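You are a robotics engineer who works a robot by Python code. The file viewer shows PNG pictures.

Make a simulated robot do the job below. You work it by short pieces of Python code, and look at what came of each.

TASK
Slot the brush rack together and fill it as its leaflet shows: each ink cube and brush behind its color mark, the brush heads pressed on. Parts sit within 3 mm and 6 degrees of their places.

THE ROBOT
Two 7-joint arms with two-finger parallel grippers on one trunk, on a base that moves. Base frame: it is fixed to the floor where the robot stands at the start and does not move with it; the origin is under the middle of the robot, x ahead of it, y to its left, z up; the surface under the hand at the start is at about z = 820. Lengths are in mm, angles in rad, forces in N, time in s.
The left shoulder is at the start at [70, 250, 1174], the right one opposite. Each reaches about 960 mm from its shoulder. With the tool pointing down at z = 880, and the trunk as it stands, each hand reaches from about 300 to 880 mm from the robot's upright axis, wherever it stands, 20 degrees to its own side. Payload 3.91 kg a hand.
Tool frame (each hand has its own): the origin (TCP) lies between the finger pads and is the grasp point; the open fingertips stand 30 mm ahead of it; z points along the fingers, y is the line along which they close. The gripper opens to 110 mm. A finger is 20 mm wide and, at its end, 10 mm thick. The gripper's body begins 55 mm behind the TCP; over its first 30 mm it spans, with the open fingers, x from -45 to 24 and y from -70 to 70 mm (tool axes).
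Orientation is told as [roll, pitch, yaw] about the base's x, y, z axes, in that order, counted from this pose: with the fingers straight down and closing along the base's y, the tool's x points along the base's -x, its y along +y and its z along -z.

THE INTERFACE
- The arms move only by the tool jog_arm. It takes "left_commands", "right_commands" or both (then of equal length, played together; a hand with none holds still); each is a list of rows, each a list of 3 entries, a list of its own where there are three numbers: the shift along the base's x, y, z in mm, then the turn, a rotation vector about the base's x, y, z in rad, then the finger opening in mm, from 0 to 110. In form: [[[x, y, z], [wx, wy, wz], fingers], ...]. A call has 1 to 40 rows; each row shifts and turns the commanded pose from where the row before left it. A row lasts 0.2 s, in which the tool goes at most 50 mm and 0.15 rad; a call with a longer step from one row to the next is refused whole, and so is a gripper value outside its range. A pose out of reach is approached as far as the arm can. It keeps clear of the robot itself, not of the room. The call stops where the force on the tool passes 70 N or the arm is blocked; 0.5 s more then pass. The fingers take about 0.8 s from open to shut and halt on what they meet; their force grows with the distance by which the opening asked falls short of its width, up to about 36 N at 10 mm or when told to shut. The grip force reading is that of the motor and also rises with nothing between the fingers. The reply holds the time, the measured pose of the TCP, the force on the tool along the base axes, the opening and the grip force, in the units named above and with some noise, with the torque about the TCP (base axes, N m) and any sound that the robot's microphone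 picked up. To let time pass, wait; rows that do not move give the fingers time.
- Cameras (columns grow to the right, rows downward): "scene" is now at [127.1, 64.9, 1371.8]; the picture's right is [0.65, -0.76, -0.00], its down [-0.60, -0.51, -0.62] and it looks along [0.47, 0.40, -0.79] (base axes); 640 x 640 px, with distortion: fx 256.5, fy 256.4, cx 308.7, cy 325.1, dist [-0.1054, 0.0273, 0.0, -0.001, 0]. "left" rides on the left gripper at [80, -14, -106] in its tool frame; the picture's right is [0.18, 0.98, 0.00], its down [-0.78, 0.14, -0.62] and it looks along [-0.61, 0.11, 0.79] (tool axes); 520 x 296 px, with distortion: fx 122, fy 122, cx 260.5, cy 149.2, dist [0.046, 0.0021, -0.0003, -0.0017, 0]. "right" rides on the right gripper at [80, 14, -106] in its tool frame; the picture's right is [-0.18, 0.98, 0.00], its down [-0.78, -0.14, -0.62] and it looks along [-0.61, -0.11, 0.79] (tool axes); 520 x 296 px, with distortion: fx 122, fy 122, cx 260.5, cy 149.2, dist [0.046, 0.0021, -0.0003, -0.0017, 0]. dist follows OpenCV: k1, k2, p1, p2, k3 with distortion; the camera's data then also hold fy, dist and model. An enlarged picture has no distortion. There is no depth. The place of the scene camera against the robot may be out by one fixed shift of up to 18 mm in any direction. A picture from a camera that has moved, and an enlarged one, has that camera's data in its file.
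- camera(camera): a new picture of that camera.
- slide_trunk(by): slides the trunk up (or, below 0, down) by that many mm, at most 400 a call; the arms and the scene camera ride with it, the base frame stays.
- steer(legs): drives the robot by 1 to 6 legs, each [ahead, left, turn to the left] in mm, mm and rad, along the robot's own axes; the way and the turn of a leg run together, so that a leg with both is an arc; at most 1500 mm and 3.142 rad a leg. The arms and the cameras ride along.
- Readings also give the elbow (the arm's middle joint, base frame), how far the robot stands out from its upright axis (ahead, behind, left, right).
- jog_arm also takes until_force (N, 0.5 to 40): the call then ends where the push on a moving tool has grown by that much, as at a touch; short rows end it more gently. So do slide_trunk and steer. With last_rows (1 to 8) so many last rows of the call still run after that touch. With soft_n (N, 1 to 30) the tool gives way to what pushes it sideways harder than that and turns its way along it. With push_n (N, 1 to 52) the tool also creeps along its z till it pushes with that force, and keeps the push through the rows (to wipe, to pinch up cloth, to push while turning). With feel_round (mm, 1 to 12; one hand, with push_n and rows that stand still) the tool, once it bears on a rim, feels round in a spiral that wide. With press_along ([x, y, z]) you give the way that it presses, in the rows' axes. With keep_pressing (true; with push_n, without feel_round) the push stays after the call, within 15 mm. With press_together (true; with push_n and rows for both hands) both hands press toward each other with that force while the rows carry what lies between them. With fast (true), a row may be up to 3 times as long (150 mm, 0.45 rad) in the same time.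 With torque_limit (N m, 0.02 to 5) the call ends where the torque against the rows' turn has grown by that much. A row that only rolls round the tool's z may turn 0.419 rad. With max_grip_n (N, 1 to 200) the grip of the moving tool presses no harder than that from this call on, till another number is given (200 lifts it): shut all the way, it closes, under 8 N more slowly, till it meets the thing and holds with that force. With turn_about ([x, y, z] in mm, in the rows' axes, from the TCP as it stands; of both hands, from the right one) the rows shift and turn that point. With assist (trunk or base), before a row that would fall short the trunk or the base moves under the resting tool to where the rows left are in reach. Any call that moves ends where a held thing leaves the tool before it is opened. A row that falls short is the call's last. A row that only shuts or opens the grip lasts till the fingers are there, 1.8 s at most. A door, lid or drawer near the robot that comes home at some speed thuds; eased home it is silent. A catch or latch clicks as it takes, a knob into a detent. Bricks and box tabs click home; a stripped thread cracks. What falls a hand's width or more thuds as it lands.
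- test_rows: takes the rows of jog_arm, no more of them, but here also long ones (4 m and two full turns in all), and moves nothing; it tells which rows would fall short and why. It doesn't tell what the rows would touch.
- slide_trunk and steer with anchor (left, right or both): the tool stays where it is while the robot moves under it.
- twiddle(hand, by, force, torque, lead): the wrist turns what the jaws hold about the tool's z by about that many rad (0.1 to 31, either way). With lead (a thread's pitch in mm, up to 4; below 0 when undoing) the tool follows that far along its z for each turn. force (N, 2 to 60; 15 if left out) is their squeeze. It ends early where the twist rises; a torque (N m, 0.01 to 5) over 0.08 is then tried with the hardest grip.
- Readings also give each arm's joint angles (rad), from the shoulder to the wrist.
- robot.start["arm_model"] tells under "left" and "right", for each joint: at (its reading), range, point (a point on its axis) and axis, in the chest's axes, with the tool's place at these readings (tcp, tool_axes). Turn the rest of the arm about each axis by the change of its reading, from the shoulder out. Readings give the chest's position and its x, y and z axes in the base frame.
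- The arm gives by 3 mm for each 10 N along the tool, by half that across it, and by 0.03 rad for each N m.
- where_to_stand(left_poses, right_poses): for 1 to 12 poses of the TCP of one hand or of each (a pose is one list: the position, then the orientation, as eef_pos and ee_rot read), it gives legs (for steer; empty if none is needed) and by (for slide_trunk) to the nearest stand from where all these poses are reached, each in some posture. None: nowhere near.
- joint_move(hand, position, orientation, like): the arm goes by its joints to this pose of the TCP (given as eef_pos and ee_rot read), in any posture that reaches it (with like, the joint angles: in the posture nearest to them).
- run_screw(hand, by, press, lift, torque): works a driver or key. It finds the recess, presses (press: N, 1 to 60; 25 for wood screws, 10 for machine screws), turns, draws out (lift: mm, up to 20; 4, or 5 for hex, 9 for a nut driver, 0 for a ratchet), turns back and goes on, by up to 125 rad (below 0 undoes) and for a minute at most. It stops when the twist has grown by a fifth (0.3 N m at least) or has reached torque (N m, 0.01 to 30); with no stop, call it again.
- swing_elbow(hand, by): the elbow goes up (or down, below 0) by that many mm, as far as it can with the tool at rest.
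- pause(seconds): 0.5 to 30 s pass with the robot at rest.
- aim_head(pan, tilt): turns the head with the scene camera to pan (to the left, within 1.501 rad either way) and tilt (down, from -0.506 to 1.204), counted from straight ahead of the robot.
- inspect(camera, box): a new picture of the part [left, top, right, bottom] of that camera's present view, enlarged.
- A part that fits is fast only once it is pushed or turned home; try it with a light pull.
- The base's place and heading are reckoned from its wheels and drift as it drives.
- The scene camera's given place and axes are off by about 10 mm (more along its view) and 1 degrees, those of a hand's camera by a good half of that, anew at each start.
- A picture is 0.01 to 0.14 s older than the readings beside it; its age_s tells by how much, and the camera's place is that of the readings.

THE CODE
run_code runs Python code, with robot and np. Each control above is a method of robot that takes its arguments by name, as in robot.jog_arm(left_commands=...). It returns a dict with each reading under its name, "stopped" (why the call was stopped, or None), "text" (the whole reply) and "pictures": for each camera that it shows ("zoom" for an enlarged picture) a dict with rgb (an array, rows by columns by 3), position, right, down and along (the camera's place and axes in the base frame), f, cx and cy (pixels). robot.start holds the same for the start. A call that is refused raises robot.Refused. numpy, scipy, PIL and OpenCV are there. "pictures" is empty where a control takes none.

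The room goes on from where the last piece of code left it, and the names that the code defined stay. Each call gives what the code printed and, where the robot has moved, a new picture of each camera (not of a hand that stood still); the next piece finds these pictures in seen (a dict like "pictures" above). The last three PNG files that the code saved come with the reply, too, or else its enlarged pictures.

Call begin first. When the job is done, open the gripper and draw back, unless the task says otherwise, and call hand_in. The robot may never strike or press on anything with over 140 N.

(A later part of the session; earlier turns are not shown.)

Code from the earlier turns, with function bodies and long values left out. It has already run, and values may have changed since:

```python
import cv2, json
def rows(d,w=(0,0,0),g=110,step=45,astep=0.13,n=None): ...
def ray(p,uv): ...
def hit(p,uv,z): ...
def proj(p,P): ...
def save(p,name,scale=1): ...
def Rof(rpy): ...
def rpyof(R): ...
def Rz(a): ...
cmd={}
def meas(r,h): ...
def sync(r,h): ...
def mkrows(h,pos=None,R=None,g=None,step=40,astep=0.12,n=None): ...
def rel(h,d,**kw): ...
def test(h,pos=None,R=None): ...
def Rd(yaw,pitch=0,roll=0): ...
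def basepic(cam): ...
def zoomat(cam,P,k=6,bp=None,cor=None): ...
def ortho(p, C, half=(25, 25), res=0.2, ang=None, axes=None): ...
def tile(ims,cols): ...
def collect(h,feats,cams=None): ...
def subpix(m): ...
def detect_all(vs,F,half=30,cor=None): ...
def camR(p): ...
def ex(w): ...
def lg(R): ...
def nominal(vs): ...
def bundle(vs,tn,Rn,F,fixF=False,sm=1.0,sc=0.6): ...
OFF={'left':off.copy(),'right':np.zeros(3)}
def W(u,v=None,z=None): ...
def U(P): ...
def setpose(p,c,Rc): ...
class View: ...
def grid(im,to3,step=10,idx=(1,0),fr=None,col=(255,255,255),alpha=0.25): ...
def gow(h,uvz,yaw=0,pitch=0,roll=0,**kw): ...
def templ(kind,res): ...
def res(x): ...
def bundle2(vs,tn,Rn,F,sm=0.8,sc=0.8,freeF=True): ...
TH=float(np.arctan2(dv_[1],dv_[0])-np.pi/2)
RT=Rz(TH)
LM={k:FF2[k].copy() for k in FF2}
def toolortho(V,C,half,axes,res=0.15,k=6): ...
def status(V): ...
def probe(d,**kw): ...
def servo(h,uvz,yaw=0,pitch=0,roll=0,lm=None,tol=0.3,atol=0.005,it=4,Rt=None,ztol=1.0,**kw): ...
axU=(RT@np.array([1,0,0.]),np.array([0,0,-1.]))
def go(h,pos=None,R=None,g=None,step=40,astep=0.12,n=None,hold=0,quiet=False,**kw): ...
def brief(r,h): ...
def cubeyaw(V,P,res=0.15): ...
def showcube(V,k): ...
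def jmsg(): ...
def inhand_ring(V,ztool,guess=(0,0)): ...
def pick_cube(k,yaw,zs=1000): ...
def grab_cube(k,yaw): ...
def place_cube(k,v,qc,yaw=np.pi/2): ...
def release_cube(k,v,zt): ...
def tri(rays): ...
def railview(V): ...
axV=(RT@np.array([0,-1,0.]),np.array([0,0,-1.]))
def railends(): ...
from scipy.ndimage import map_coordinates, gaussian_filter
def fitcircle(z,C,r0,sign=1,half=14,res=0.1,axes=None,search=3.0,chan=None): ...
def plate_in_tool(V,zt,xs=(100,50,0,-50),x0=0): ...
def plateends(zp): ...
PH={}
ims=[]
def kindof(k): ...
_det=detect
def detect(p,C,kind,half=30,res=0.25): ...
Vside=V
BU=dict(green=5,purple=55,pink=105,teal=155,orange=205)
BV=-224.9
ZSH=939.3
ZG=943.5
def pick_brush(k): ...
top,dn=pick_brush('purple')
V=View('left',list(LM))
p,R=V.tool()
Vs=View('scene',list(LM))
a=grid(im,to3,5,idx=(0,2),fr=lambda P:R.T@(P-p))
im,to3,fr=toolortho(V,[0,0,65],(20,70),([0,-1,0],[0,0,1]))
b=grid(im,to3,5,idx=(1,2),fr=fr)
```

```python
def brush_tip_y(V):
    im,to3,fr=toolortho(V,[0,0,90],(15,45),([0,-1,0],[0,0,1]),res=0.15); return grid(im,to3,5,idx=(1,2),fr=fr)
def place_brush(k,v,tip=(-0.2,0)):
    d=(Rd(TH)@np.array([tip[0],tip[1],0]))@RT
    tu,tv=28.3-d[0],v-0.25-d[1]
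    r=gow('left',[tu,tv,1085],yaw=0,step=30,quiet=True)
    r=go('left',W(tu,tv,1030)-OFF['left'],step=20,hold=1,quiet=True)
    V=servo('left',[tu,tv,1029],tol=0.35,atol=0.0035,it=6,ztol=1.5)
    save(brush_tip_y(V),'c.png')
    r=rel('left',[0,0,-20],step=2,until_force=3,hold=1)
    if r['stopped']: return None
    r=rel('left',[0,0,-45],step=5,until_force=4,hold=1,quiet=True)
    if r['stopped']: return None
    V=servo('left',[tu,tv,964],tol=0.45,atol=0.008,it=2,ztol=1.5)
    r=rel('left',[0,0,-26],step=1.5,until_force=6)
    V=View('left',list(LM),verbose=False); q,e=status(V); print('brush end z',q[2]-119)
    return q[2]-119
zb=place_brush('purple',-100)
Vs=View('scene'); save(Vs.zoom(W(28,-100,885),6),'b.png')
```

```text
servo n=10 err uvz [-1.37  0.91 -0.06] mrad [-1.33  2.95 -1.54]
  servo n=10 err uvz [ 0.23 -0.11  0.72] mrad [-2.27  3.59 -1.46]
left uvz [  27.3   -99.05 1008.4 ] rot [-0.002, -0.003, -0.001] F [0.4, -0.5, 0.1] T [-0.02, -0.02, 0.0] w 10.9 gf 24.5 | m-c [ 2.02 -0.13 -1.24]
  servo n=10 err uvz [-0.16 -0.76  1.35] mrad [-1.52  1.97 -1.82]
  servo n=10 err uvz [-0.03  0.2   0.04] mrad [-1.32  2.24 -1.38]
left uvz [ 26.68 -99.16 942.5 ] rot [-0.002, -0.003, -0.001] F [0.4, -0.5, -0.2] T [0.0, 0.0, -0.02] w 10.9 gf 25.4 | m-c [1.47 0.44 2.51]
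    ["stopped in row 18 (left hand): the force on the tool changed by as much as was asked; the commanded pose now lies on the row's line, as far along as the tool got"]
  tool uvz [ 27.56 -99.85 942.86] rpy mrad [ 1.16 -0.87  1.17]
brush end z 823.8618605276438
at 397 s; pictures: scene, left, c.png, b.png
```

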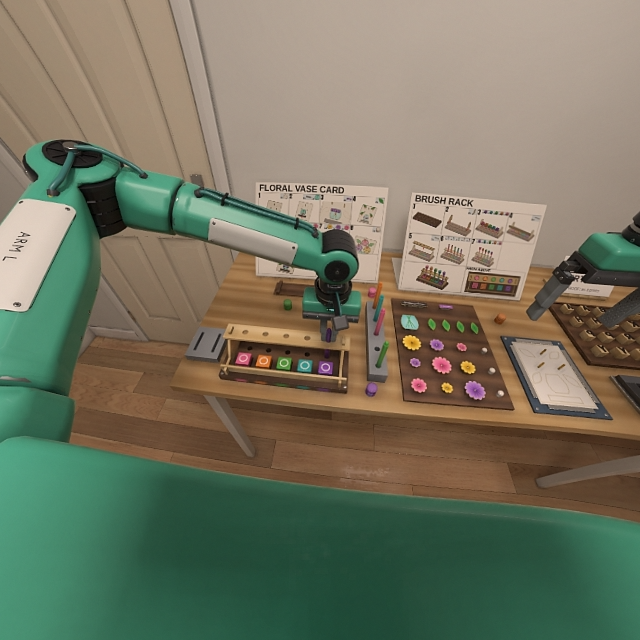

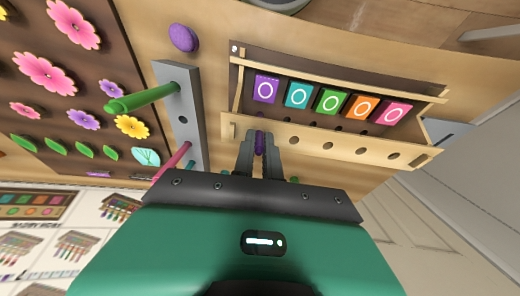

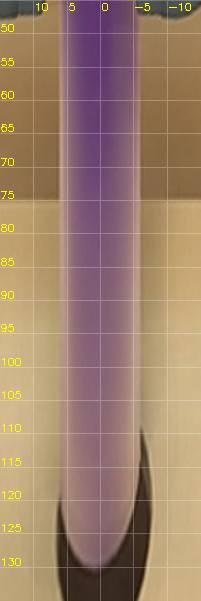

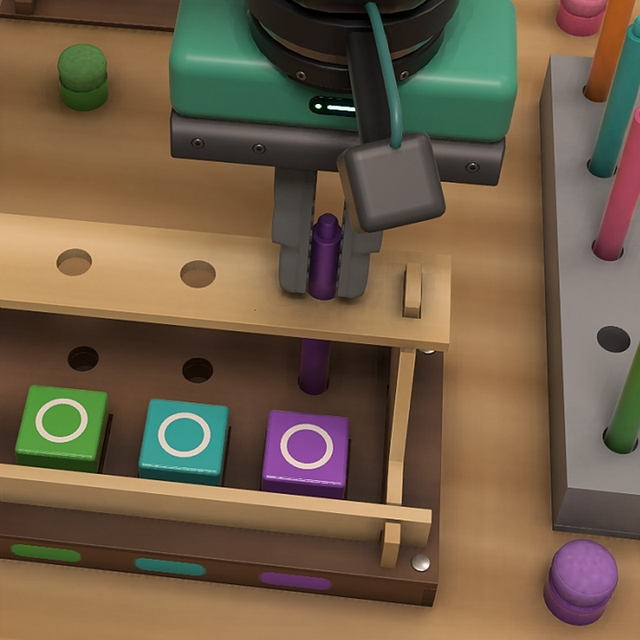

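```python
def release_brush():
    r=go('left',g=24,hold=2,quiet=True)
    r=rel('left',[0,0,45],step=12,quiet=True)
    r=rel('left',[0,0,30],step=30,quiet=True)
release_brush()
for k,v in [('teal',-50),('green',0)]:
    top,dn=pick_brush(k); print(k,top,dn*1000)
    tip=top+dn*115
    zb=place_brush(k,v,(tip[0],0))
    assert zb is not None and zb<826
    release_brush()
Vs=View('scene'); save(Vs.zoom(W(28,-50,885),5),'b.png')
```

```text
servo n=2 err uvz [-1.31  0.04  0.39] mrad [-2.56 -0.24 -0.28]
  servo n=2 err uvz [-1.14  0.14 -0.  ] mrad [-2.4   0.96  0.33]
  servo n=2 err uvz [ 0.68 -0.67  0.17] mrad [-2.22  1.38 -1.09]
  servo n=0 err uvz [-0.43  1.22 -0.74] mrad [-2.09  0.9  -1.91]
  servo n=0 err uvz [ 0.89 -1.25  0.64] mrad [-1.88  0.28 -0.78]
  servo n=0 err uvz [ 0.76  0.19 -0.28] mrad [-1.08  1.   -0.85]
  servo n=0 err uvz [ 0.22 -0.15 -0.58] mrad [-1.18  0.23 -0.45]
left uvz [ 154.75 -224.81  944.7 ] rot [0.0, 0.003, 0.001] F [-0.3, -0.3, 0.7] T [0.0, 0.02, 0.01] w 10.9 gf 24.8 | m-c [ 2.43 -0.56  1.44]
  tool uvz [ 154.92 -225.01  943.77] rpy mrad [-0.03  1.67  0.89]
left uvz [ 155.78 -225.37 1082.5 ] rot [0.002, 0.005, 0.0] F [0.3, 0.8, -0.3] T [-0.01, -0.02, -0.03] w 10.9 gf 24.8 | m-c [ 3.53 -0.96 -0.76]
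teal [-0.09  0.11  4.47] [  -1.67    0.03 1000.  ]
  servo n=8 err uvz [-1.58  0.64 -0.25] mrad [-1.86 -0.13  0.6 ]
  servo n=8 err uvz [-0.53  0.12  0.09] mrad [-2.17 -0.17  0.33]
  servo n=8 err uvz [ 0.56 -0.14  0.27] mrad [-2.09  0.08 -0.16]
  servo n=8 err uvz [-0.25 -0.01 -0.09] mrad [-2.27 -0.7   0.07]
left uvz [  27.59  -49.65 1011.1 ] rot [0.002, -0.002, -0.001] F [-0.4, 0.2, -0.2] T [0.01, -0.02, -0.01] w 10.9 gf 25.4 | m-c [ 2.61 -0.37  1.36]
  servo n=8 err uvz [-0.37  0.36 -1.56] mrad [-2.19 -4.13  0.5 ]
  servo n=8 err uvz [-0.23 -0.57 -0.43] mrad [-1.85 -4.75  0.13]
  servo n=8 err uvz [-0.11 -0.48  0.04] mrad [-2.1  -5.52  0.97]
left uvz [ 28.25 -49.96 943.7 ] rot [0.002, -0.004, -0.001] F [0.4, 0.0, -1.0] T [0.05, -0.08, 0.01] w 10.9 gf 24.4 | m-c [ 3.85 -0.39  6.86]
    ["stopped in row 17 (left hand): the force on the tool changed by as much as was asked; the commanded pose now lies on the row's line, as far along as the tool got"]
  tool uvz [ 28.52 -50.21 943.79] rpy mrad [ 2.22  5.   -0.86]
brush end z 824.7890923329479
  servo n=9 err uvz [-2.57  0.81  0.32] mrad [-2.84 -7.21  0.27]
  servo n=9 err uvz [ 0.05 -0.07  0.18] mrad [3.33 2.15 0.03]
  servo n=12 err uvz [ 1.16 -0.7   0.01] mrad [ 2.23  2.31 -0.02]
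  servo n=12 err uvz [-0.13 -0.1   0.45] mrad [ 2.38  1.96 -0.67]
left uvz [   3.26 -225.08  943.4 ] rot [0.0, -0.007, 0.001] F [0.1, 0.9, 0.1] T [0.02, -0.0, 0.0] w 10.9 gf 24.8 | m-c [ 1.21 -0.84 -0.13]
  tool uvz [   4.81 -225.19  943.26] rpy mrad [1.11 2.18 0.43]
left uvz [   4.57 -223.76 1083.5 ] rot [-0.002, -0.006, 0.001] F [0.3, -0.2, -1.5] T [-0.03, 0.0, -0.03] w 10.9 gf 24.9 | m-c [ 2.31  0.66 -0.03]
green [-0.19  0.29  3.96] [  -2.18   -1.11 1000.  ]
  servo n=7 err uvz [-1.65  1.11 -1.54] mrad [-3.25 -0.46  0.68]
  servo n=7 err uvz [-0.58  0.07 -0.11] mrad [-2.3  -0.13  0.26]
  servo n=7 err uvz [-0.18 -0.27  0.47] mrad [-2.38  0.65  0.44]
left uvz [  27.1     1.37 1008.  ] rot [0.0, -0.008, 0.001] F [0.4, 0.2, 0.6] T [0.01, -0.01, 0.0] w 10.9 gf 25.1 | m-c [ 2.78  0.15 -0.08]
  servo n=7 err uvz [-0.51 -0.7   1.99] mrad [-5.12 -3.45  0.71]
  servo n=7 err uvz [ 0.76 -0.04 -0.42] mrad [-2.7   0.42  0.24]
  servo n=7 err uvz [-0.01 -0.16 -0.77] mrad [-2.84 -0.19  0.54]
left uvz [ 26.82  -0.5  943.6 ] rot [0.001, -0.008, -0.001] F [0.4, -0.3, -0.5] T [-0.0, 0.04, 0.04] w 10.9 gf 24.5 | m-c [ 2.58 -1.04  4.88]
    ["stopped in row 18 (left hand): the force on the tool changed by as much as was asked; the commanded pose now lies on the row's line, as far along as the tool got"]
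  tool uvz [ 27.56  -0.59 943.4 ] rpy mrad [ 2.34 -1.14 -0.06]
brush end z 824.3967077266713
at 458 s; pictures: scene, left, c.png, b.png
```

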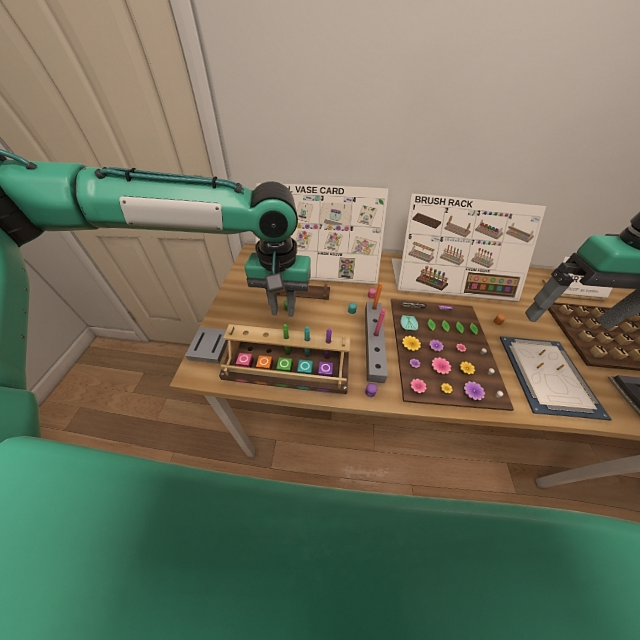

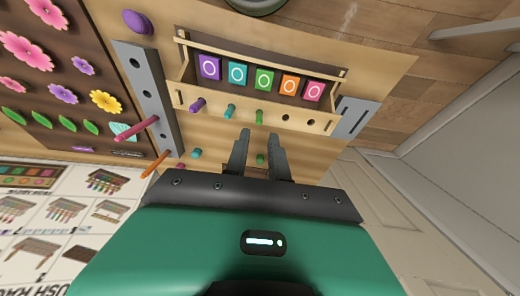

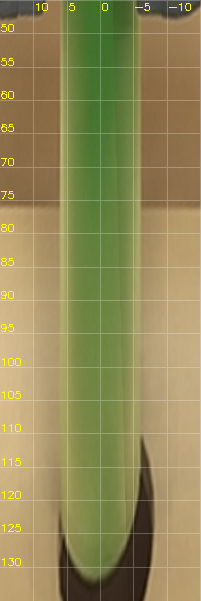

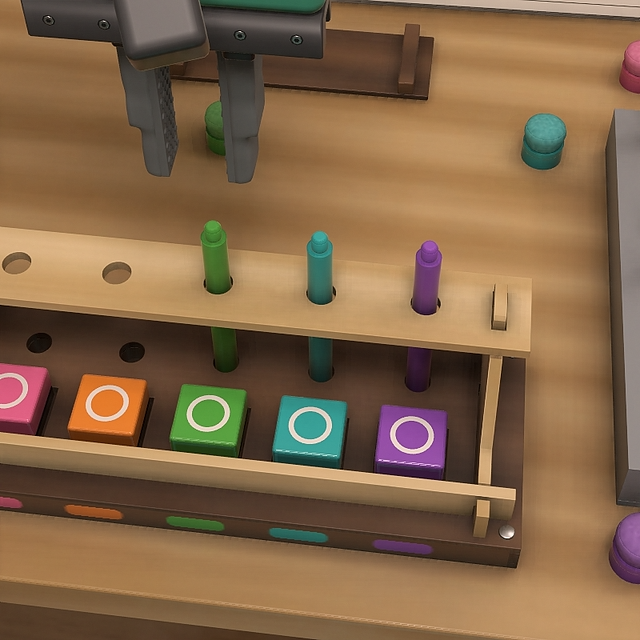

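```python
for k in ['x2','x3','x4','h2','h3','h4']: LM.pop(k,None)
for k,v,i in [('orange',50,1),('pink',100,0)]:
    top,dn=pick_brush(k); print(k,top,dn*1000)
    tip=top+dn*115
    zb=place_brush(k,v,(np.clip(tip[0],-0.8,0.8),0))
    assert zb is not None and zb<826
    release_brush(); LM.pop('x%d'%i); LM.pop('h%d'%i)
r=gow('left',[130,60,1020],g=50,quiet=True)
Vs=View('scene'); save(Vs.zoom(W(28,0,885),4),'b.png')
```

```text
servo n=0 err uvz [-0.77  0.55  0.27] mrad [-1.39  2.41 -0.08]
  servo n=0 err uvz [-1.09  0.3   0.05] mrad [-1.06  3.06  0.06]
  servo n=0 err uvz [-0.52  0.85  0.88] mrad [-1.08  2.56 -0.94]
  servo n=0 err uvz [-0.2  -0.75 -0.24] mrad [-1.14  2.01 -0.22]
  servo n=0 err uvz [-0.2  -0.48 -0.17] mrad [-1.17  1.97 -0.24]
left uvz [ 205.73 -224.02  942.8 ] rot [0.0, 0.0, 0.0] F [-0.5, -1.0, 0.5] T [0.02, -0.01, -0.01] w 10.9 gf 24.1 | m-c [ 3.7   0.22 -1.13]
  tool uvz [ 204.91 -224.48  943.49] rpy mrad [ 0.19 -0.48  0.35]
left uvz [ 203.85 -225.76 1082.4 ] rot [0.002, 0.0, 0.0] F [0.1, -0.4, 0.1] T [0.01, 0.02, 0.05] w 10.9 gf 24.3 | m-c [ 2.1  -1.78 -1.53]
orange [-0.09 -0.43  4.19] [   0.48   -0.19 1000.  ]
  servo n=6 err uvz [-0.8  -0.07 -1.12] mrad [-2.98 -2.09 -0.48]
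  servo n=6 err uvz [-0.94  0.19 -0.33] mrad [-2.66 -1.48 -0.66]
  servo n=6 err uvz [ 0.12  0.92 -0.26] mrad [-2.68 -1.4  -0.53]
  servo n=6 err uvz [ 0.15 -0.33  0.45] mrad [-2.43 -1.84 -0.09]
left uvz [  29.09   49.31 1007.5 ] rot [0.002, 0.0, 0.0] F [-1.1, 0.2, -0.5] T [-0.01, 0.03, 0.01] w 10.9 gf 24.0 | m-c [ 3.95 -1.41 -0.61]
  servo n=6 err uvz [-0.45 -0.02  1.04] mrad [-4.   -1.67 -0.44]
left uvz [ 29.16  49.8  944.3 ] rot [0.0, 0.0, 0.0] F [0.4, -0.1, 0.4] T [-0.06, 0.01, 0.02] w 10.9 gf 24.3 | m-c [ 3.95 -0.91  7.19]
    ["stopped in row 18 (left hand): the force on the tool changed by as much as was asked; the commanded pose now lies on the row's line, as far along as the tool got"]
  tool uvz [ 28.65  50.47 943.53] rpy mrad [1.64 1.9  0.41]
brush end z 824.5265452124878
  servo n=5 err uvz [-2.13 -0.07  3.6 ] mrad [-2.66 -1.02 -0.85]
  servo n=5 err uvz [ 0.17  0.66 -0.13] mrad [-1.77 -1.05 -1.22]
  servo n=4 err uvz [ 0.69  0.74 -2.32] mrad [-0.12 -0.67 -1.05]
  servo n=4 err uvz [ 0.07 -0.25  0.41] mrad [-0.21 -0.09 -0.9 ]
left uvz [ 104.77 -225.76  942.7 ] rot [-0.003, -0.003, 0.002] F [-0.1, 0.5, -0.2] T [0.02, -0.02, 0.01] w 10.7 gf 24.6 | m-c [ 2.92 -1.83 -1.78]
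  tool uvz [ 104.77 -224.83  942.7 ] rpy mrad [-3.41 -2.89  1.74]
left uvz [ 105.44 -224.64 1082.3 ] rot [-0.003, -0.005, 0.002] F [-0.4, 0.4, -0.1] T [0.02, 0.01, 0.01] w 10.7 gf 24.8 | m-c [ 3.42 -0.63 -2.18]
pink [-0.22 -0.06  3.4 ] [  2.89   3.41 999.99]
  servo n=5 err uvz [-1.28  0.14  0.98] mrad [ 1.1   1.35 -0.49]
  servo n=6 err uvz [ 0.42 -0.18 -0.12] mrad [0.32 3.41 0.29]
  servo n=6 err uvz [ 0.43 -0.27 -0.23] mrad [0.4  2.86 0.09]
  servo n=6 err uvz [0.29 0.24 0.23] mrad [-0.14  2.07  0.43]
left uvz [  30.     98.81 1009.2 ] rot [-0.001, -0.003, 0.0] F [-0.0, -0.1, 0.0] T [0.02, 0.02, 0.0] w 10.7 gf 24.6 | m-c [ 3.77 -0.89 -1.2 ]
  servo n=5 err uvz [-0.83  0.12  0.41] mrad [-0.87  1.78 -0.56]
  servo n=5 err uvz [0.02 0.07 0.5 ] mrad [-0.51  2.15 -0.66]
left uvz [ 28.4  100.97 943.6 ] rot [-0.001, -0.003, 0.0] F [0.1, -0.4, 0.1] T [0.0, 0.01, -0.01] w 10.7 gf 25.0 | m-c [2.53 1.02 3.88]
    ["stopped in row 18 (left hand): the force on the tool changed by as much as was asked; the commanded pose now lies on the row's line, as far along as the tool got"]
  tool uvz [ 28.04  99.74 942.6 ] rpy mrad [-0.04 -1.97  0.63]
brush end z 823.6021121971737
at 519 s; pictures: scene, left, c.png, b.png
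```

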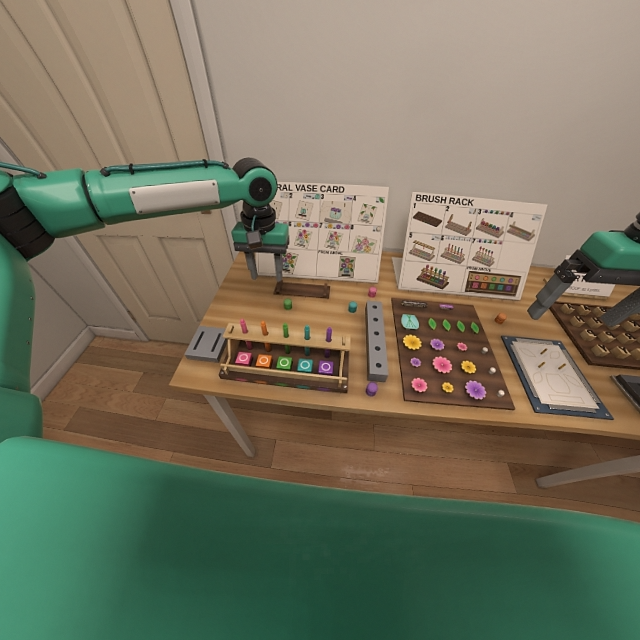

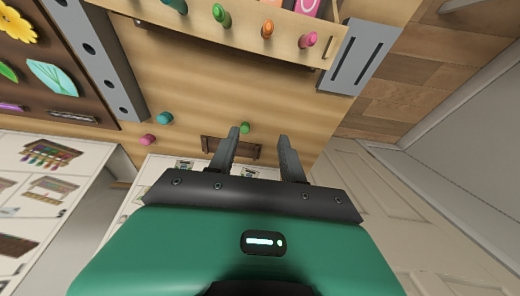

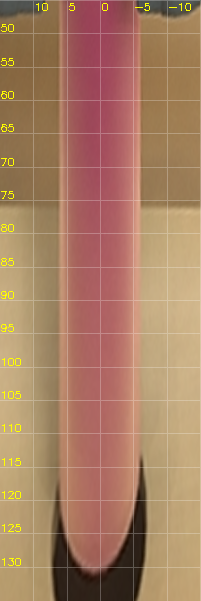

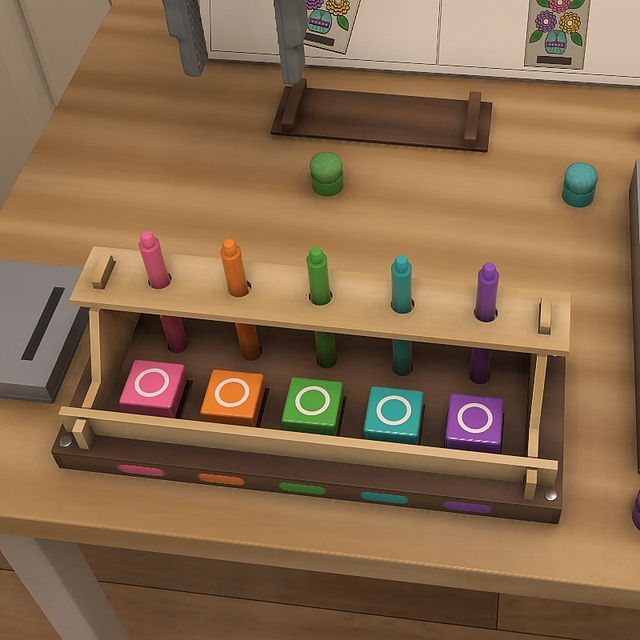

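```python
r=gow('left',[150,30,1000],pitch=-0.15,g=60,hold=1,quiet=True)
V=View('left',list(LM)); Vs=View('scene',list(LM)); print(U(V.c))
ims=[]
for VV in [V,Vs]:
    im,to3=VV.ortho(W(203,27,821.8),(22,32),0.1); ims.append(grid(im,to3,5))
    im,to3=VV.ortho(W(203,27,835),(22,32),0.1,axes=axV); ims.append(grid(im,to3,5,idx=(1,2)))
save(tile(ims[::2],2),'a.png'); save(tile(ims[1::2],2),'b.png')
r=gow('left',[95,0,1040],g=60,hold=1,quiet=True)
V=View('left',list(LM)); Vs=View('scene',list(LM)); print(U(V.c))
ims=[]
for VV in [V,Vs]:
    for v in [100,50,0,-50,-100]:
        im,to3=VV.ortho(W(28,v,939.3),(12,14),0.1); ims.append(grid(im,to3,2))
save(tile(ims,5),'c.png')
```

```text
left refined with [] shift [0. 0. 0. 0. 0. 0.] res None
scene refined with ['sNR', 'purple', 'teal', 'green', 'orange', 'pink'] shift [ 0.95  0.1  -1.33  0.68 -0.34  0.23] res 0.11
[  53.27   16.92 1090.86]
left refined with ['purple', 'teal', 'green', 'orange', 'pink'] shift [ 0.27  0.14 -0.52  0.67 -0.83  1.59] res 0.12
scene refined with ['sNR', 'purple', 'teal', 'green', 'orange', 'pink'] shift [ 1.16  0.18 -1.56  0.54 -0.57  0.2 ] res 0.12
[  12.85  -13.03 1143.7 ]
at 521 s; pictures: scene, left, a.png, b.png, c.png
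```

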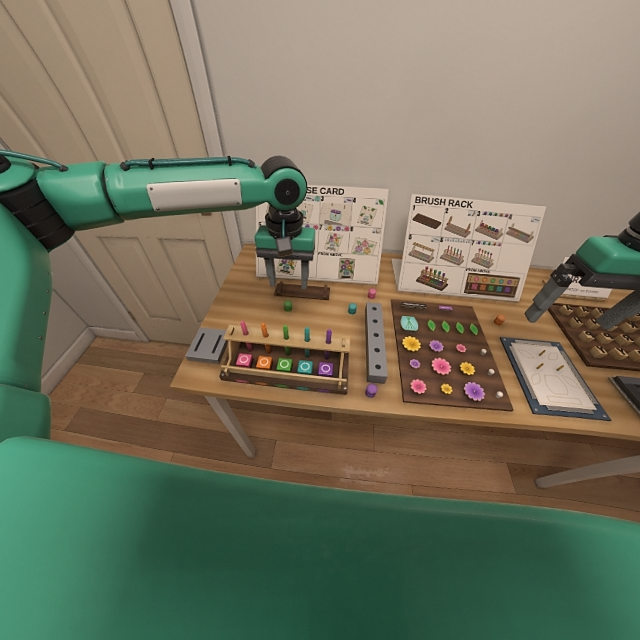

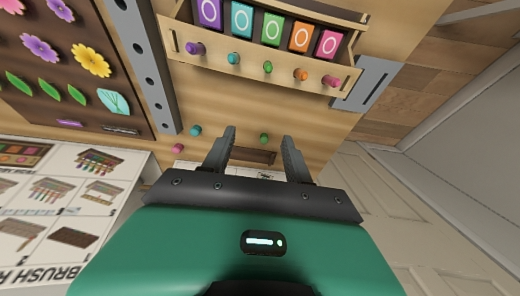

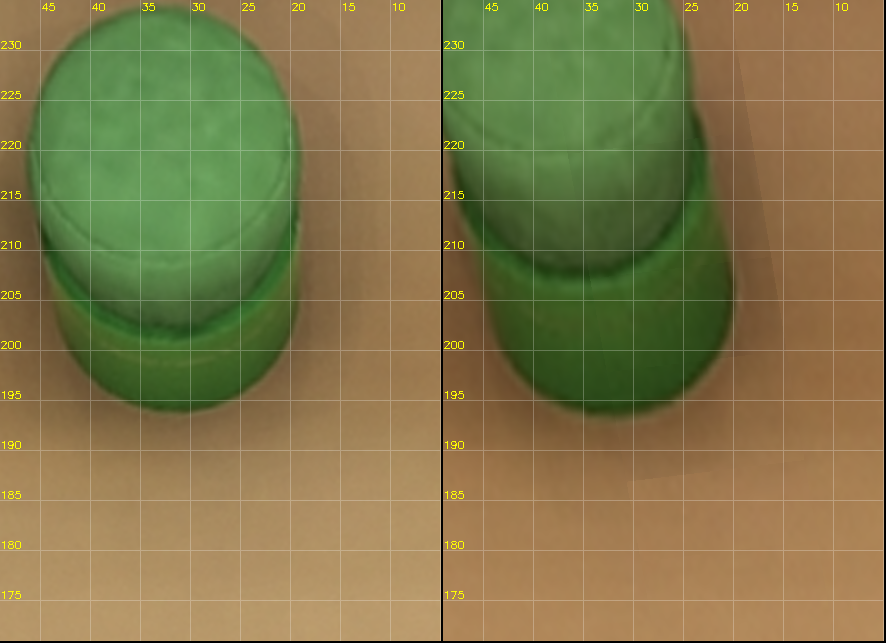

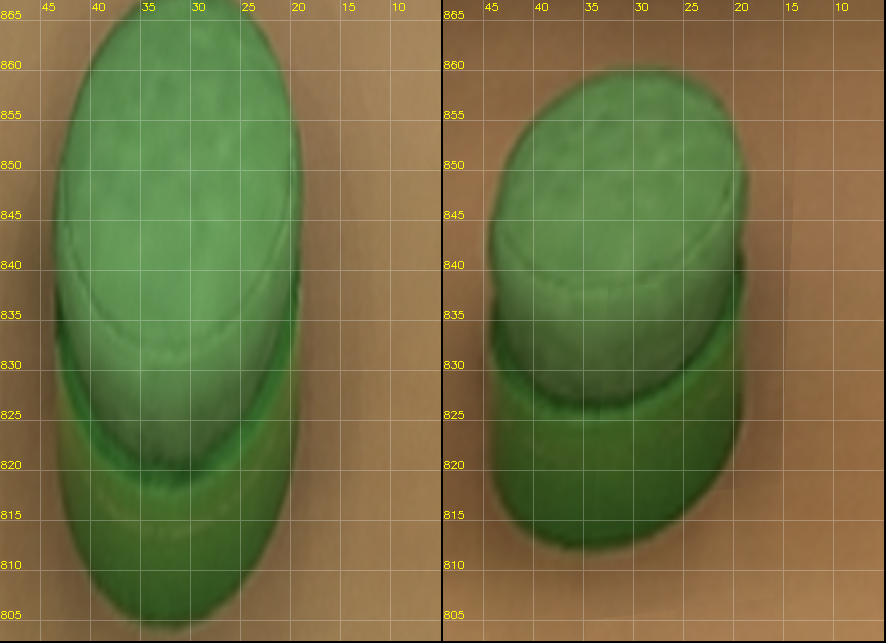

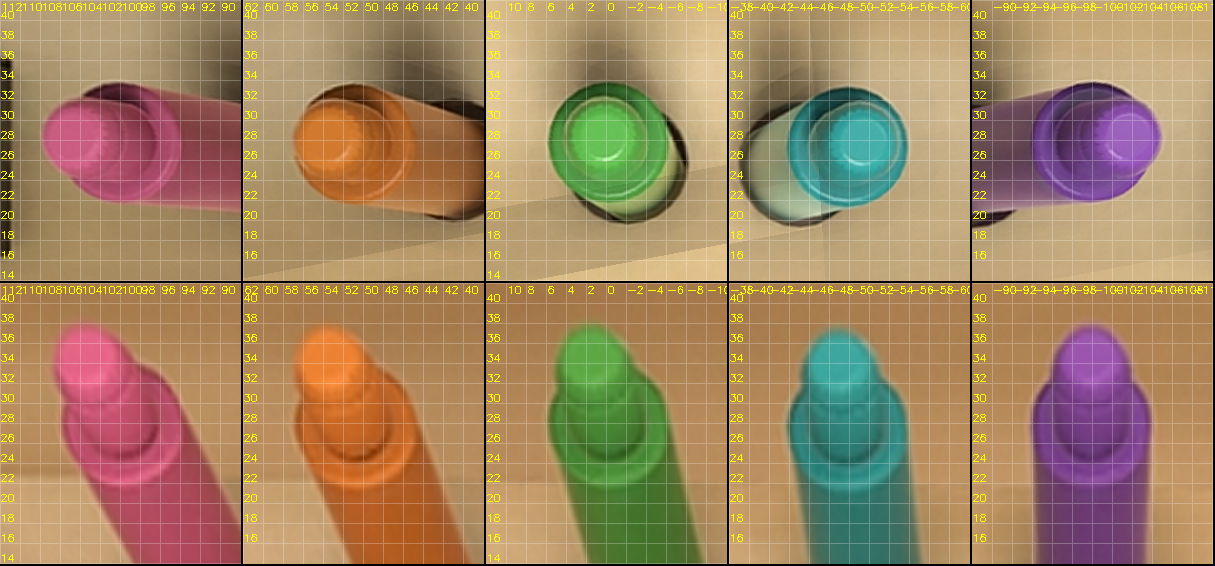

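```python
def fitarc(z,C,r0,span=75,search=4,res=0.1,axes=None,full=False):
    half=r0+search+3
    im,to3=ortho(z,C,(half,half),res,axes=axes); n=(im.shape[0]-1)/2
    exx=(to3(1,0)-to3(0,0))/res; eyy=(to3(0,1)-to3(0,0))/res; dc=z['position']-np.array(C)
    a0=np.arctan2(dc@eyy,dc@exx); th=a0+np.radians(np.linspace(-span,span,60)); cs,sn=np.cos(th),np.sin(th)
    f=im.astype('f4')+12; g=np.log(f); g=g-0.7*g.mean(axis=2,keepdims=True)
    G=[np.gradient(gaussian_filter(g[...,c],1.5)) for c in range(3)]
    def mag(x,y): return np.sqrt(sum((map_coordinates(gx,[y,x],order=1)*cs+map_coordinates(gy,[y,x],order=1)*sn)**2 for gy,gx in G))
    def best(cx,cy,s,st):
        X,Y=np.meshgrid(cx+np.arange(-s,s+1e-6,st)/res,cy+np.arange(-s,s+1e-6,st)/res)
        m=np.tanh(mag(X[...,None]+r0/res*cs,Y[...,None]+r0/res*sn)/0.04).mean(axis=-1); i=np.unravel_index(m.argmax(),m.shape); return X[i],Y[i],m.max()
    cx,cy,s=best(n,n,search,0.2); cx,cy,s=best(cx,cy,0.3,0.04)
    crop=im.copy()
    for c_,s_ in zip(cs[::2],sn[::2]): cv2.circle(crop,(int(round(cx+r0/res*c_)),int(round(cy+r0/res*s_))),1,(255,0,0),-1)
    return to3(cx,cy),s,crop
ZT=821.8
S=Vs.pic
HP={k:hit(S,uv,835) for k,uv in dict(purple=(371,390),teal=(352,309),green=(287,305),pink=(372,293),orange=(499,320)).items()}
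ims=[]
for k in HP:
    C=HP[k].copy(); C[2]=ZT
    P,s,crop=fitarc(Vs.zoom(C),C,12,search=5); HP[k]=P; print(k,U(P),round(s,2)); ims.append(cv2.resize(crop,None,fx=.6,fy=.6))
PEG={}
for k,v in zip(['pink','orange','green','teal','purple'],[100,50,0,-50,-100]):
    C=W(28,v,ZSH)
    z=V.zoom(C); z2=dict(z,position=z['position'])
    # far-side silhouette is partly hidden by the peg: fit the whole ring robustly
    P,s,crop=fitarc(z,C,6,span=180,search=1.5); PEG[k]=P; print(k,'peg',U(P),round(s,2)); ims.append(crop)
save(tile(ims,5),'a.png')
```

```text
purple [ -49.85 -210.44  821.8 ] 0.92
teal [ 217.38 -162.96  821.8 ] 0.9
green [205.45  32.14 821.8 ] 0.82
pink [ 293.9  -225.21  821.8 ] 0.78
orange [ 227.88 -618.28  821.8 ] 0.93
pink peg [ 27.76 100.   939.3 ] 0.66
orange peg [ 27.6   50.76 939.3 ] 0.9
green peg [ 27.8  -0.2 939.3] 0.98
teal peg [ 27.36 -49.8  939.3 ] 1.0
purple peg [  27.84 -100.    939.3 ] 0.88
at 521 s; pictures: a.png
```

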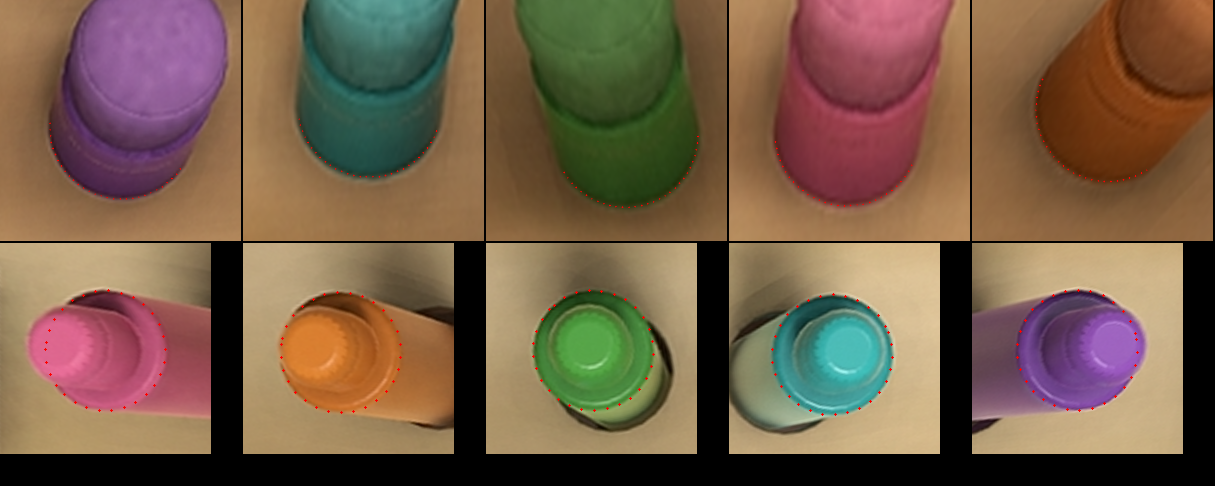

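```python
ZH=855.0
def head_in_tool(V,zb,search=3):
    p,R=V.tool(); C=p+R@np.array([0,0,zb])
    P,s,crop=fitarc(V.zoom(C,5),C,12,span=60,search=search,axes=(R[:,1],R[:,0])); return R.T@(P-p),s,crop
def pick_head(k,h='left',yaw=0):
    c=U(HP[k]); ims=[]
    r=gow(h,[c[0],c[1],1020],yaw=yaw,g=40,quiet=True)
    r=go(h,W(c[0],c[1],905)-OFF[h],step=25,hold=1,quiet=True)
    V=View(h,list(LM),verbose=False); p,R=V.tool()
    P,s,crop=fitarc(V.zoom(HP[k],5),HP[k],12,search=5); print(k,'seen at',U(P),round(s,2),'n',len(V.obs)); ims.append(crop)
    w=lg(Rd(TH+yaw)@R.T); d=P+[0,0,ZH-ZT]-p
    assert s>0.55
    r=go(h,cmd[h][0]+[d[0],d[1],0],cmd[h][1] if abs(w).max()<0.004 else ex(w)@cmd[h][1],quiet=True)
    r=rel(h,[0,0,d[2]+1],step=10,hold=1,until_force=4,quiet=True); assert not r['stopped']
    for it in range(3):
        V=View(h,list(LM),verbose=False); p,R=V.tool(); zb=p[2]-ZT
        q,s,crop=head_in_tool(V,zb); print('  before grip',q,round(s,2))
        if (abs(q[0])<0.8 and abs(q[1])<0.6 and abs(zb-33.2)<1.2) or it==2: break
        r=rel(h,R@np.array([q[0],q[1],0])*0.8+[0,0,33.2-zb],hold=1,quiet=True)
    ims.append(crop)
    r=go(h,g=0,hold=4,max_grip_n=200)
    V=View(h,list(LM),verbose=False); p,R=V.tool(); zb=(zb+p[2]-ZT)/2; status(V)
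    q,s,crop=head_in_tool(V,zb); print('  gripped',q,round(s,2)); ims.append(crop); Rg=R
    r=rel(h,[0,0,25],step=8,quiet=True)
    r=rel(h,[0,0,150],step=35,hold=1,quiet=True)
    V=View(h,None,verbose=False); q2,s,crop=head_in_tool(V,zb); print('  lifted',q2,round(s,2),'w',r[h+'_gripper_width']); ims.append(crop)
    save(tile(ims,4),'a.png')
    return q,q2
qa,qh=pick_head('purple')
```

```text
purple seen at [ -49.79 -211.54  821.8 ] 0.92 n 6
  before grip [ 0.54 -0.98 34.58] 0.97
  before grip [ 0.34  0.58 33.39] 0.97
left uvz [ -50.12 -211.47  855.4 ] rot [0.004, 0.001, 0.004] F [-0.1, -0.4, 0.9] T [-0.02, -0.03, 0.01] w 23.8 gf 35.6 | m-c [ 2.3  -0.74 -1.06]
  tool uvz [ -49.89 -212.43  855.25] rpy mrad [2.48 0.41 2.5 ]
  gripped [ 0.06 -0.38 33.42] 0.95
  lifted [ 0.02 -0.38 33.42] 0.93 w 23.8
at 532 s; pictures: scene, left, a.png
```

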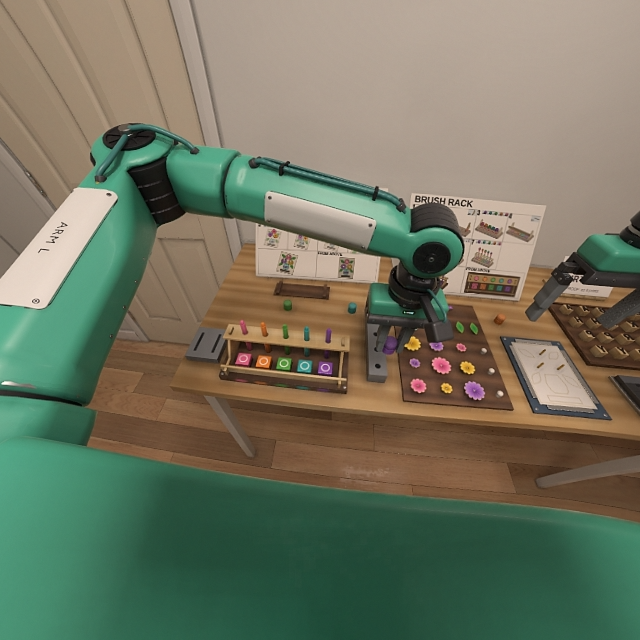

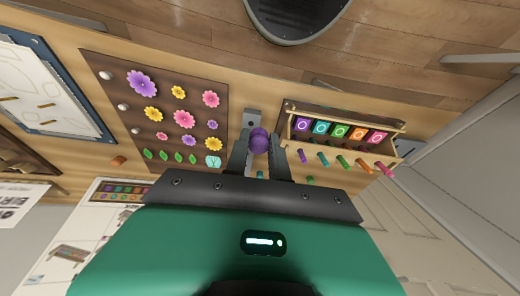

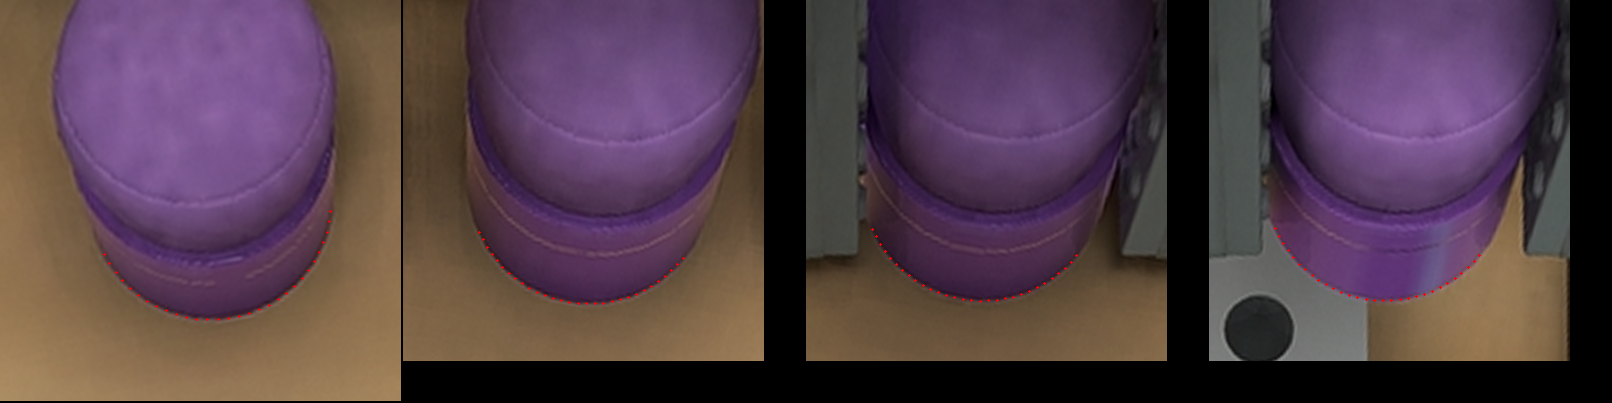

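```python
def hover_head(k,qh,h='left',yaw=0):
    Rt=Rd(TH+yaw); d=(Rt@np.array([qh[0],qh[1]*0.6,0]))@RT; c=U(PEG[k])
    tu,tv=c[0]-d[0],c[1]-d[1]; zh=ZSH+8+qh[2]+2.5
    r=gow(h,[tu,tv,1030],yaw=yaw,step=30,quiet=True)
    r=go(h,W(tu,tv,zh+8)-OFF[h],step=15,hold=1,quiet=True)
    V=servo(h,[tu,tv,zh+8],yaw=yaw,tol=0.8,atol=0.005,it=4,ztol=1.5)
    r=rel(h,[0,0,zh-V.tool()[0][2]],step=4,hold=1,quiet=True)
    V=servo(h,[tu,tv,zh],yaw=yaw,tol=0.3,atol=0.008,it=6,ztol=1.2)
    return V
def headstate(qh,h='left'):
    V=View(h,list(LM),verbose=False); q,e=status(V); q2,s,crop=head_in_tool(V,qh[2]); print('  head bottom above shoulder %.2f'%(q[2]-qh[2]-ZSH),'in tool',q2,round(s,2)); return V,q[2]-qh[2]-ZSH
V=hover_head('purple',qh)
r=rel('left',[0,0,-14],step=1,until_force=5)
V,gap=headstate(qh)
Vs=View('scene'); save(Vs.zoom(W(28,-100,935),6),'b.png')
```

```text
servo n=6 err uvz [-1.04  1.45  2.31] mrad [-2.96  1.49 -3.98]
  servo n=6 err uvz [-1.03  0.46  0.75] mrad [-3.9   0.19 -4.05]
  servo n=6 err uvz [ 0.96 -0.8  -1.01] mrad [-3.15  1.26 -3.91]
  servo n=6 err uvz [-0.1   0.18 -0.11] mrad [-3.19  1.24 -3.94]
  servo n=6 err uvz [ 0.09  0.11 -0.05] mrad [-3.11  1.45 -3.78]
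left uvz [ 28.02 -99.66 981.3 ] rot [0.004, 0.001, 0.004] F [-0.5, 1.0, -0.1] T [0.02, 0.03, -0.02] w 23.8 gf 35.7 | m-c [ 2.9  -1.3  10.45]
    ["stopped in row 6 (left hand): the force on the tool changed by as much as was asked; the commanded pose now lies on the row's line, as far along as the tool got"]
  tool uvz [ 27.88 -99.25 980.24] rpy mrad [ 3.43 -1.29  4.15]
  head bottom above shoulder 7.52 in tool [ 0.06 -0.38 33.42] 0.79
at 539 s; pictures: scene, left, b.png
```

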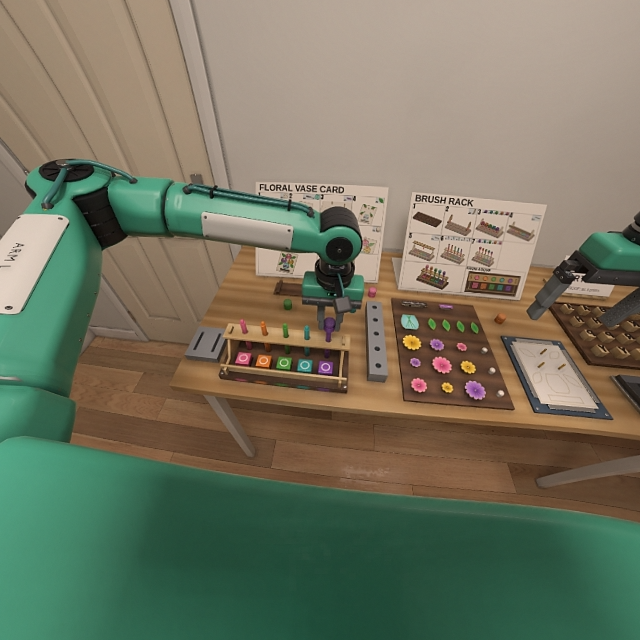

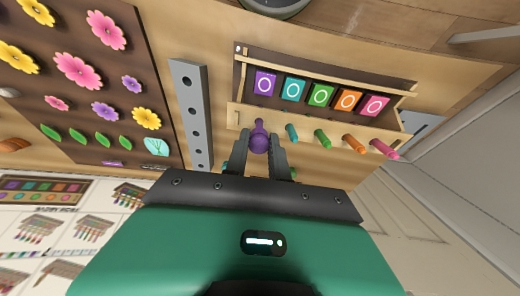

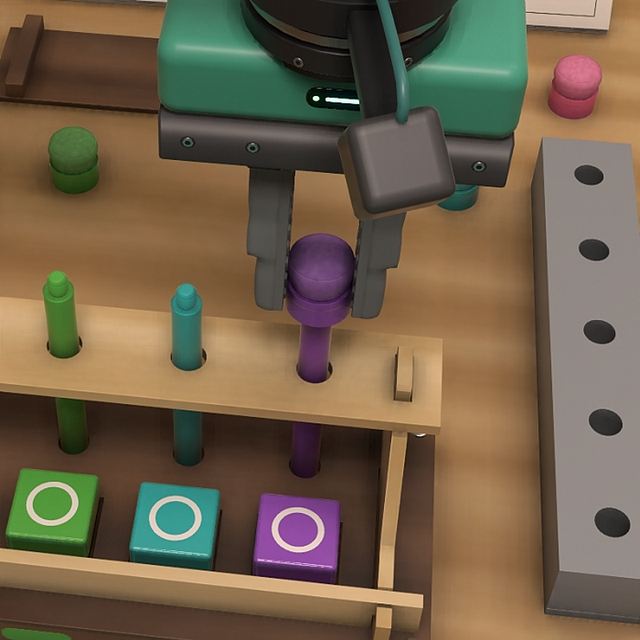

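```python
r=rel('left',RT@np.array([0,-0.4,0]),quiet=True)
for i in range(5):
    r=rel('left',[0,0,-1.5],step=0.75,hold=2)
    V,gap=headstate(qh)
    if r['left_force'][2]>20 or gap<0.5: break
```

```text
left uvz [  28.13 -100.29  980.  ] rot [0.004, 0.001, 0.004] F [0.1, 0.3, 1.2] T [-0.03, 0.0, 0.0] w 23.8 gf 36.0 | m-c [ 3.04 -1.5   0.5 ]
  tool uvz [ 28.02 -99.95 979.87] rpy mrad [ 3.28 -1.38  3.96]
  head bottom above shoulder 7.15 in tool [ 0.06 -0.38 33.42] 0.8
left uvz [  28.79 -100.59  980.  ] rot [0.004, 0.001, 0.004] F [0.5, 0.4, 4.1] T [0.01, 0.01, 0.0] w 23.8 gf 36.3 | m-c [ 3.74 -1.7   2.  ]
  tool uvz [  28.77 -100.16  979.7 ] rpy mrad [ 3.81 -0.43  4.48]
  head bottom above shoulder 6.98 in tool [ 0.06 -0.38 33.42] 0.79
left uvz [  27.76 -100.74  979.3 ] rot [0.004, 0.001, 0.004] F [0.0, 0.0, 7.1] T [0.03, -0.02, 0.01] w 23.8 gf 36.3 | m-c [ 2.74 -2.    2.8 ]
  tool uvz [  28.8  -100.52  978.85] rpy mrad [ 3.45 -0.11  4.59]
  head bottom above shoulder 6.13 in tool [ 0.06 -0.38 33.42] 0.79
left uvz [  28.98 -100.01  978.1 ] rot [0.004, 0.001, 0.004] F [-1.1, 0.1, 5.6] T [-0.01, 0.04, 0.0] w 23.8 gf 35.6 | m-c [ 3.84 -1.1   3.1 ]
  tool uvz [ 28.57 -99.99 976.91] rpy mrad [ 3.96 -1.41  4.5 ]
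  head bottom above shoulder 4.19 in tool [ 0.06 -0.38 33.42] 0.8
left uvz [ 28.28 -99.91 976.4 ] rot [0.004, 0.001, 0.004] F [0.8, 0.5, 7.0] T [0.01, -0.01, 0.0] w 23.8 gf 35.6 | m-c [ 3.14 -1.1   2.9 ]
    ['heard: snap']
  tool uvz [  28.46 -100.41  975.44] rpy mrad [ 3.95 -1.42  4.33]
  head bottom above shoulder 2.73 in tool [ 0.06 -0.38 33.42] 0.8
at 544 s; pictures: scene, left, 3843_zoom.png, 3844_zoom.png, 3845_zoom.png
```

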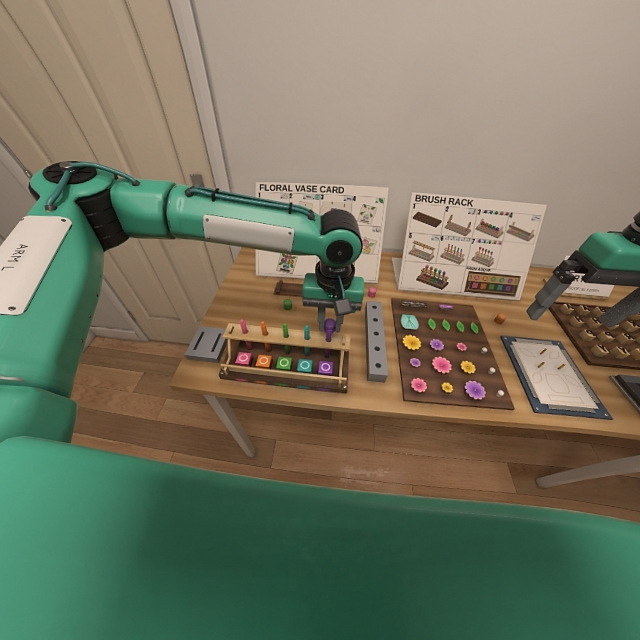

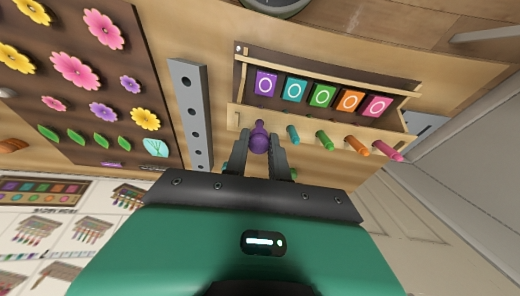

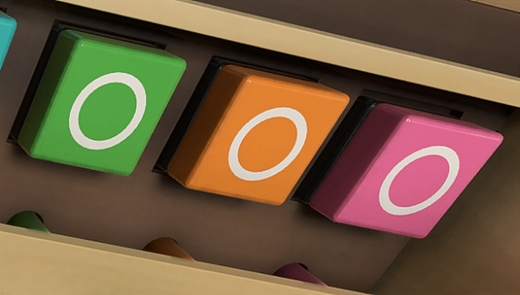

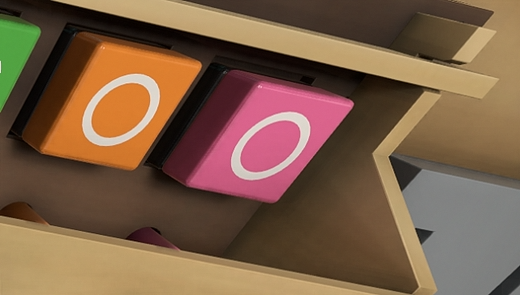

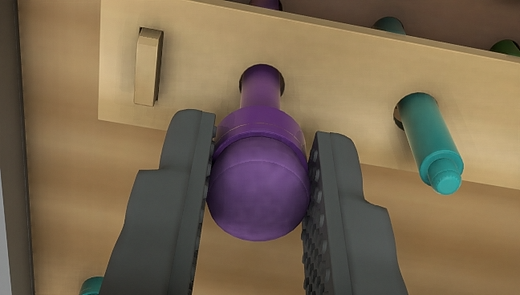

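```python
for i in range(6):
    r=rel('left',[0,0,-1.5],step=0.75,hold=2)
    V,gap=headstate(qh)
    if r['left_force'][2]>17: break
save(V.zoom(W(28,-100,940),5),'a.png')
```

```text
left uvz [  27.32 -100.27  974.4 ] rot [0.004, -0.001, 0.004] F [0.2, -0.1, 8.4] T [0.01, -0.02, 0.03] w 23.8 gf 36.3 | m-c [ 2.24 -1.6   2.4 ]
  tool uvz [  28.33 -100.83  974.47] rpy mrad [ 3.76 -2.78  4.15]
  head bottom above shoulder 1.76 in tool [ 0.06 -0.38 33.42] 0.8
left uvz [ 27.48 -99.89 974.3 ] rot [0.002, -0.001, 0.004] F [0.3, 0.3, 10.7] T [-0.01, 0.0, -0.01] w 23.8 gf 36.1 | m-c [ 2.34 -1.2   3.8 ]
  tool uvz [  28.52 -100.35  974.46] rpy mrad [ 2.64 -3.15  4.12]
  head bottom above shoulder 1.74 in tool [ 0.06 -0.38 33.42] 0.79
left uvz [  27.01 -100.32  974.1 ] rot [0.002, -0.004, 0.004] F [0.1, 0.3, 14.7] T [0.04, 0.01, 0.0] w 23.8 gf 36.2 | m-c [ 1.94 -1.7   5.1 ]
  tool uvz [  27.93 -100.63  974.22] rpy mrad [ 2.71 -5.15  4.28]
  head bottom above shoulder 1.50 in tool [ 0.06 -0.38 33.42] 0.8
left uvz [  27.15 -100.04  974.1 ] rot [0.002, -0.004, 0.004] F [0.1, 0.2, 17.2] T [0.03, 0.02, 0.01] w 23.8 gf 36.2 | m-c [ 2.04 -1.4   6.6 ]
  tool uvz [  28.14 -100.51  974.17] rpy mrad [ 2.28 -5.64  4.24]
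  head bottom above shoulder 1.45 in tool [ 0.06 -0.38 33.42] 0.8
at 548 s; pictures: scene, a.png
```

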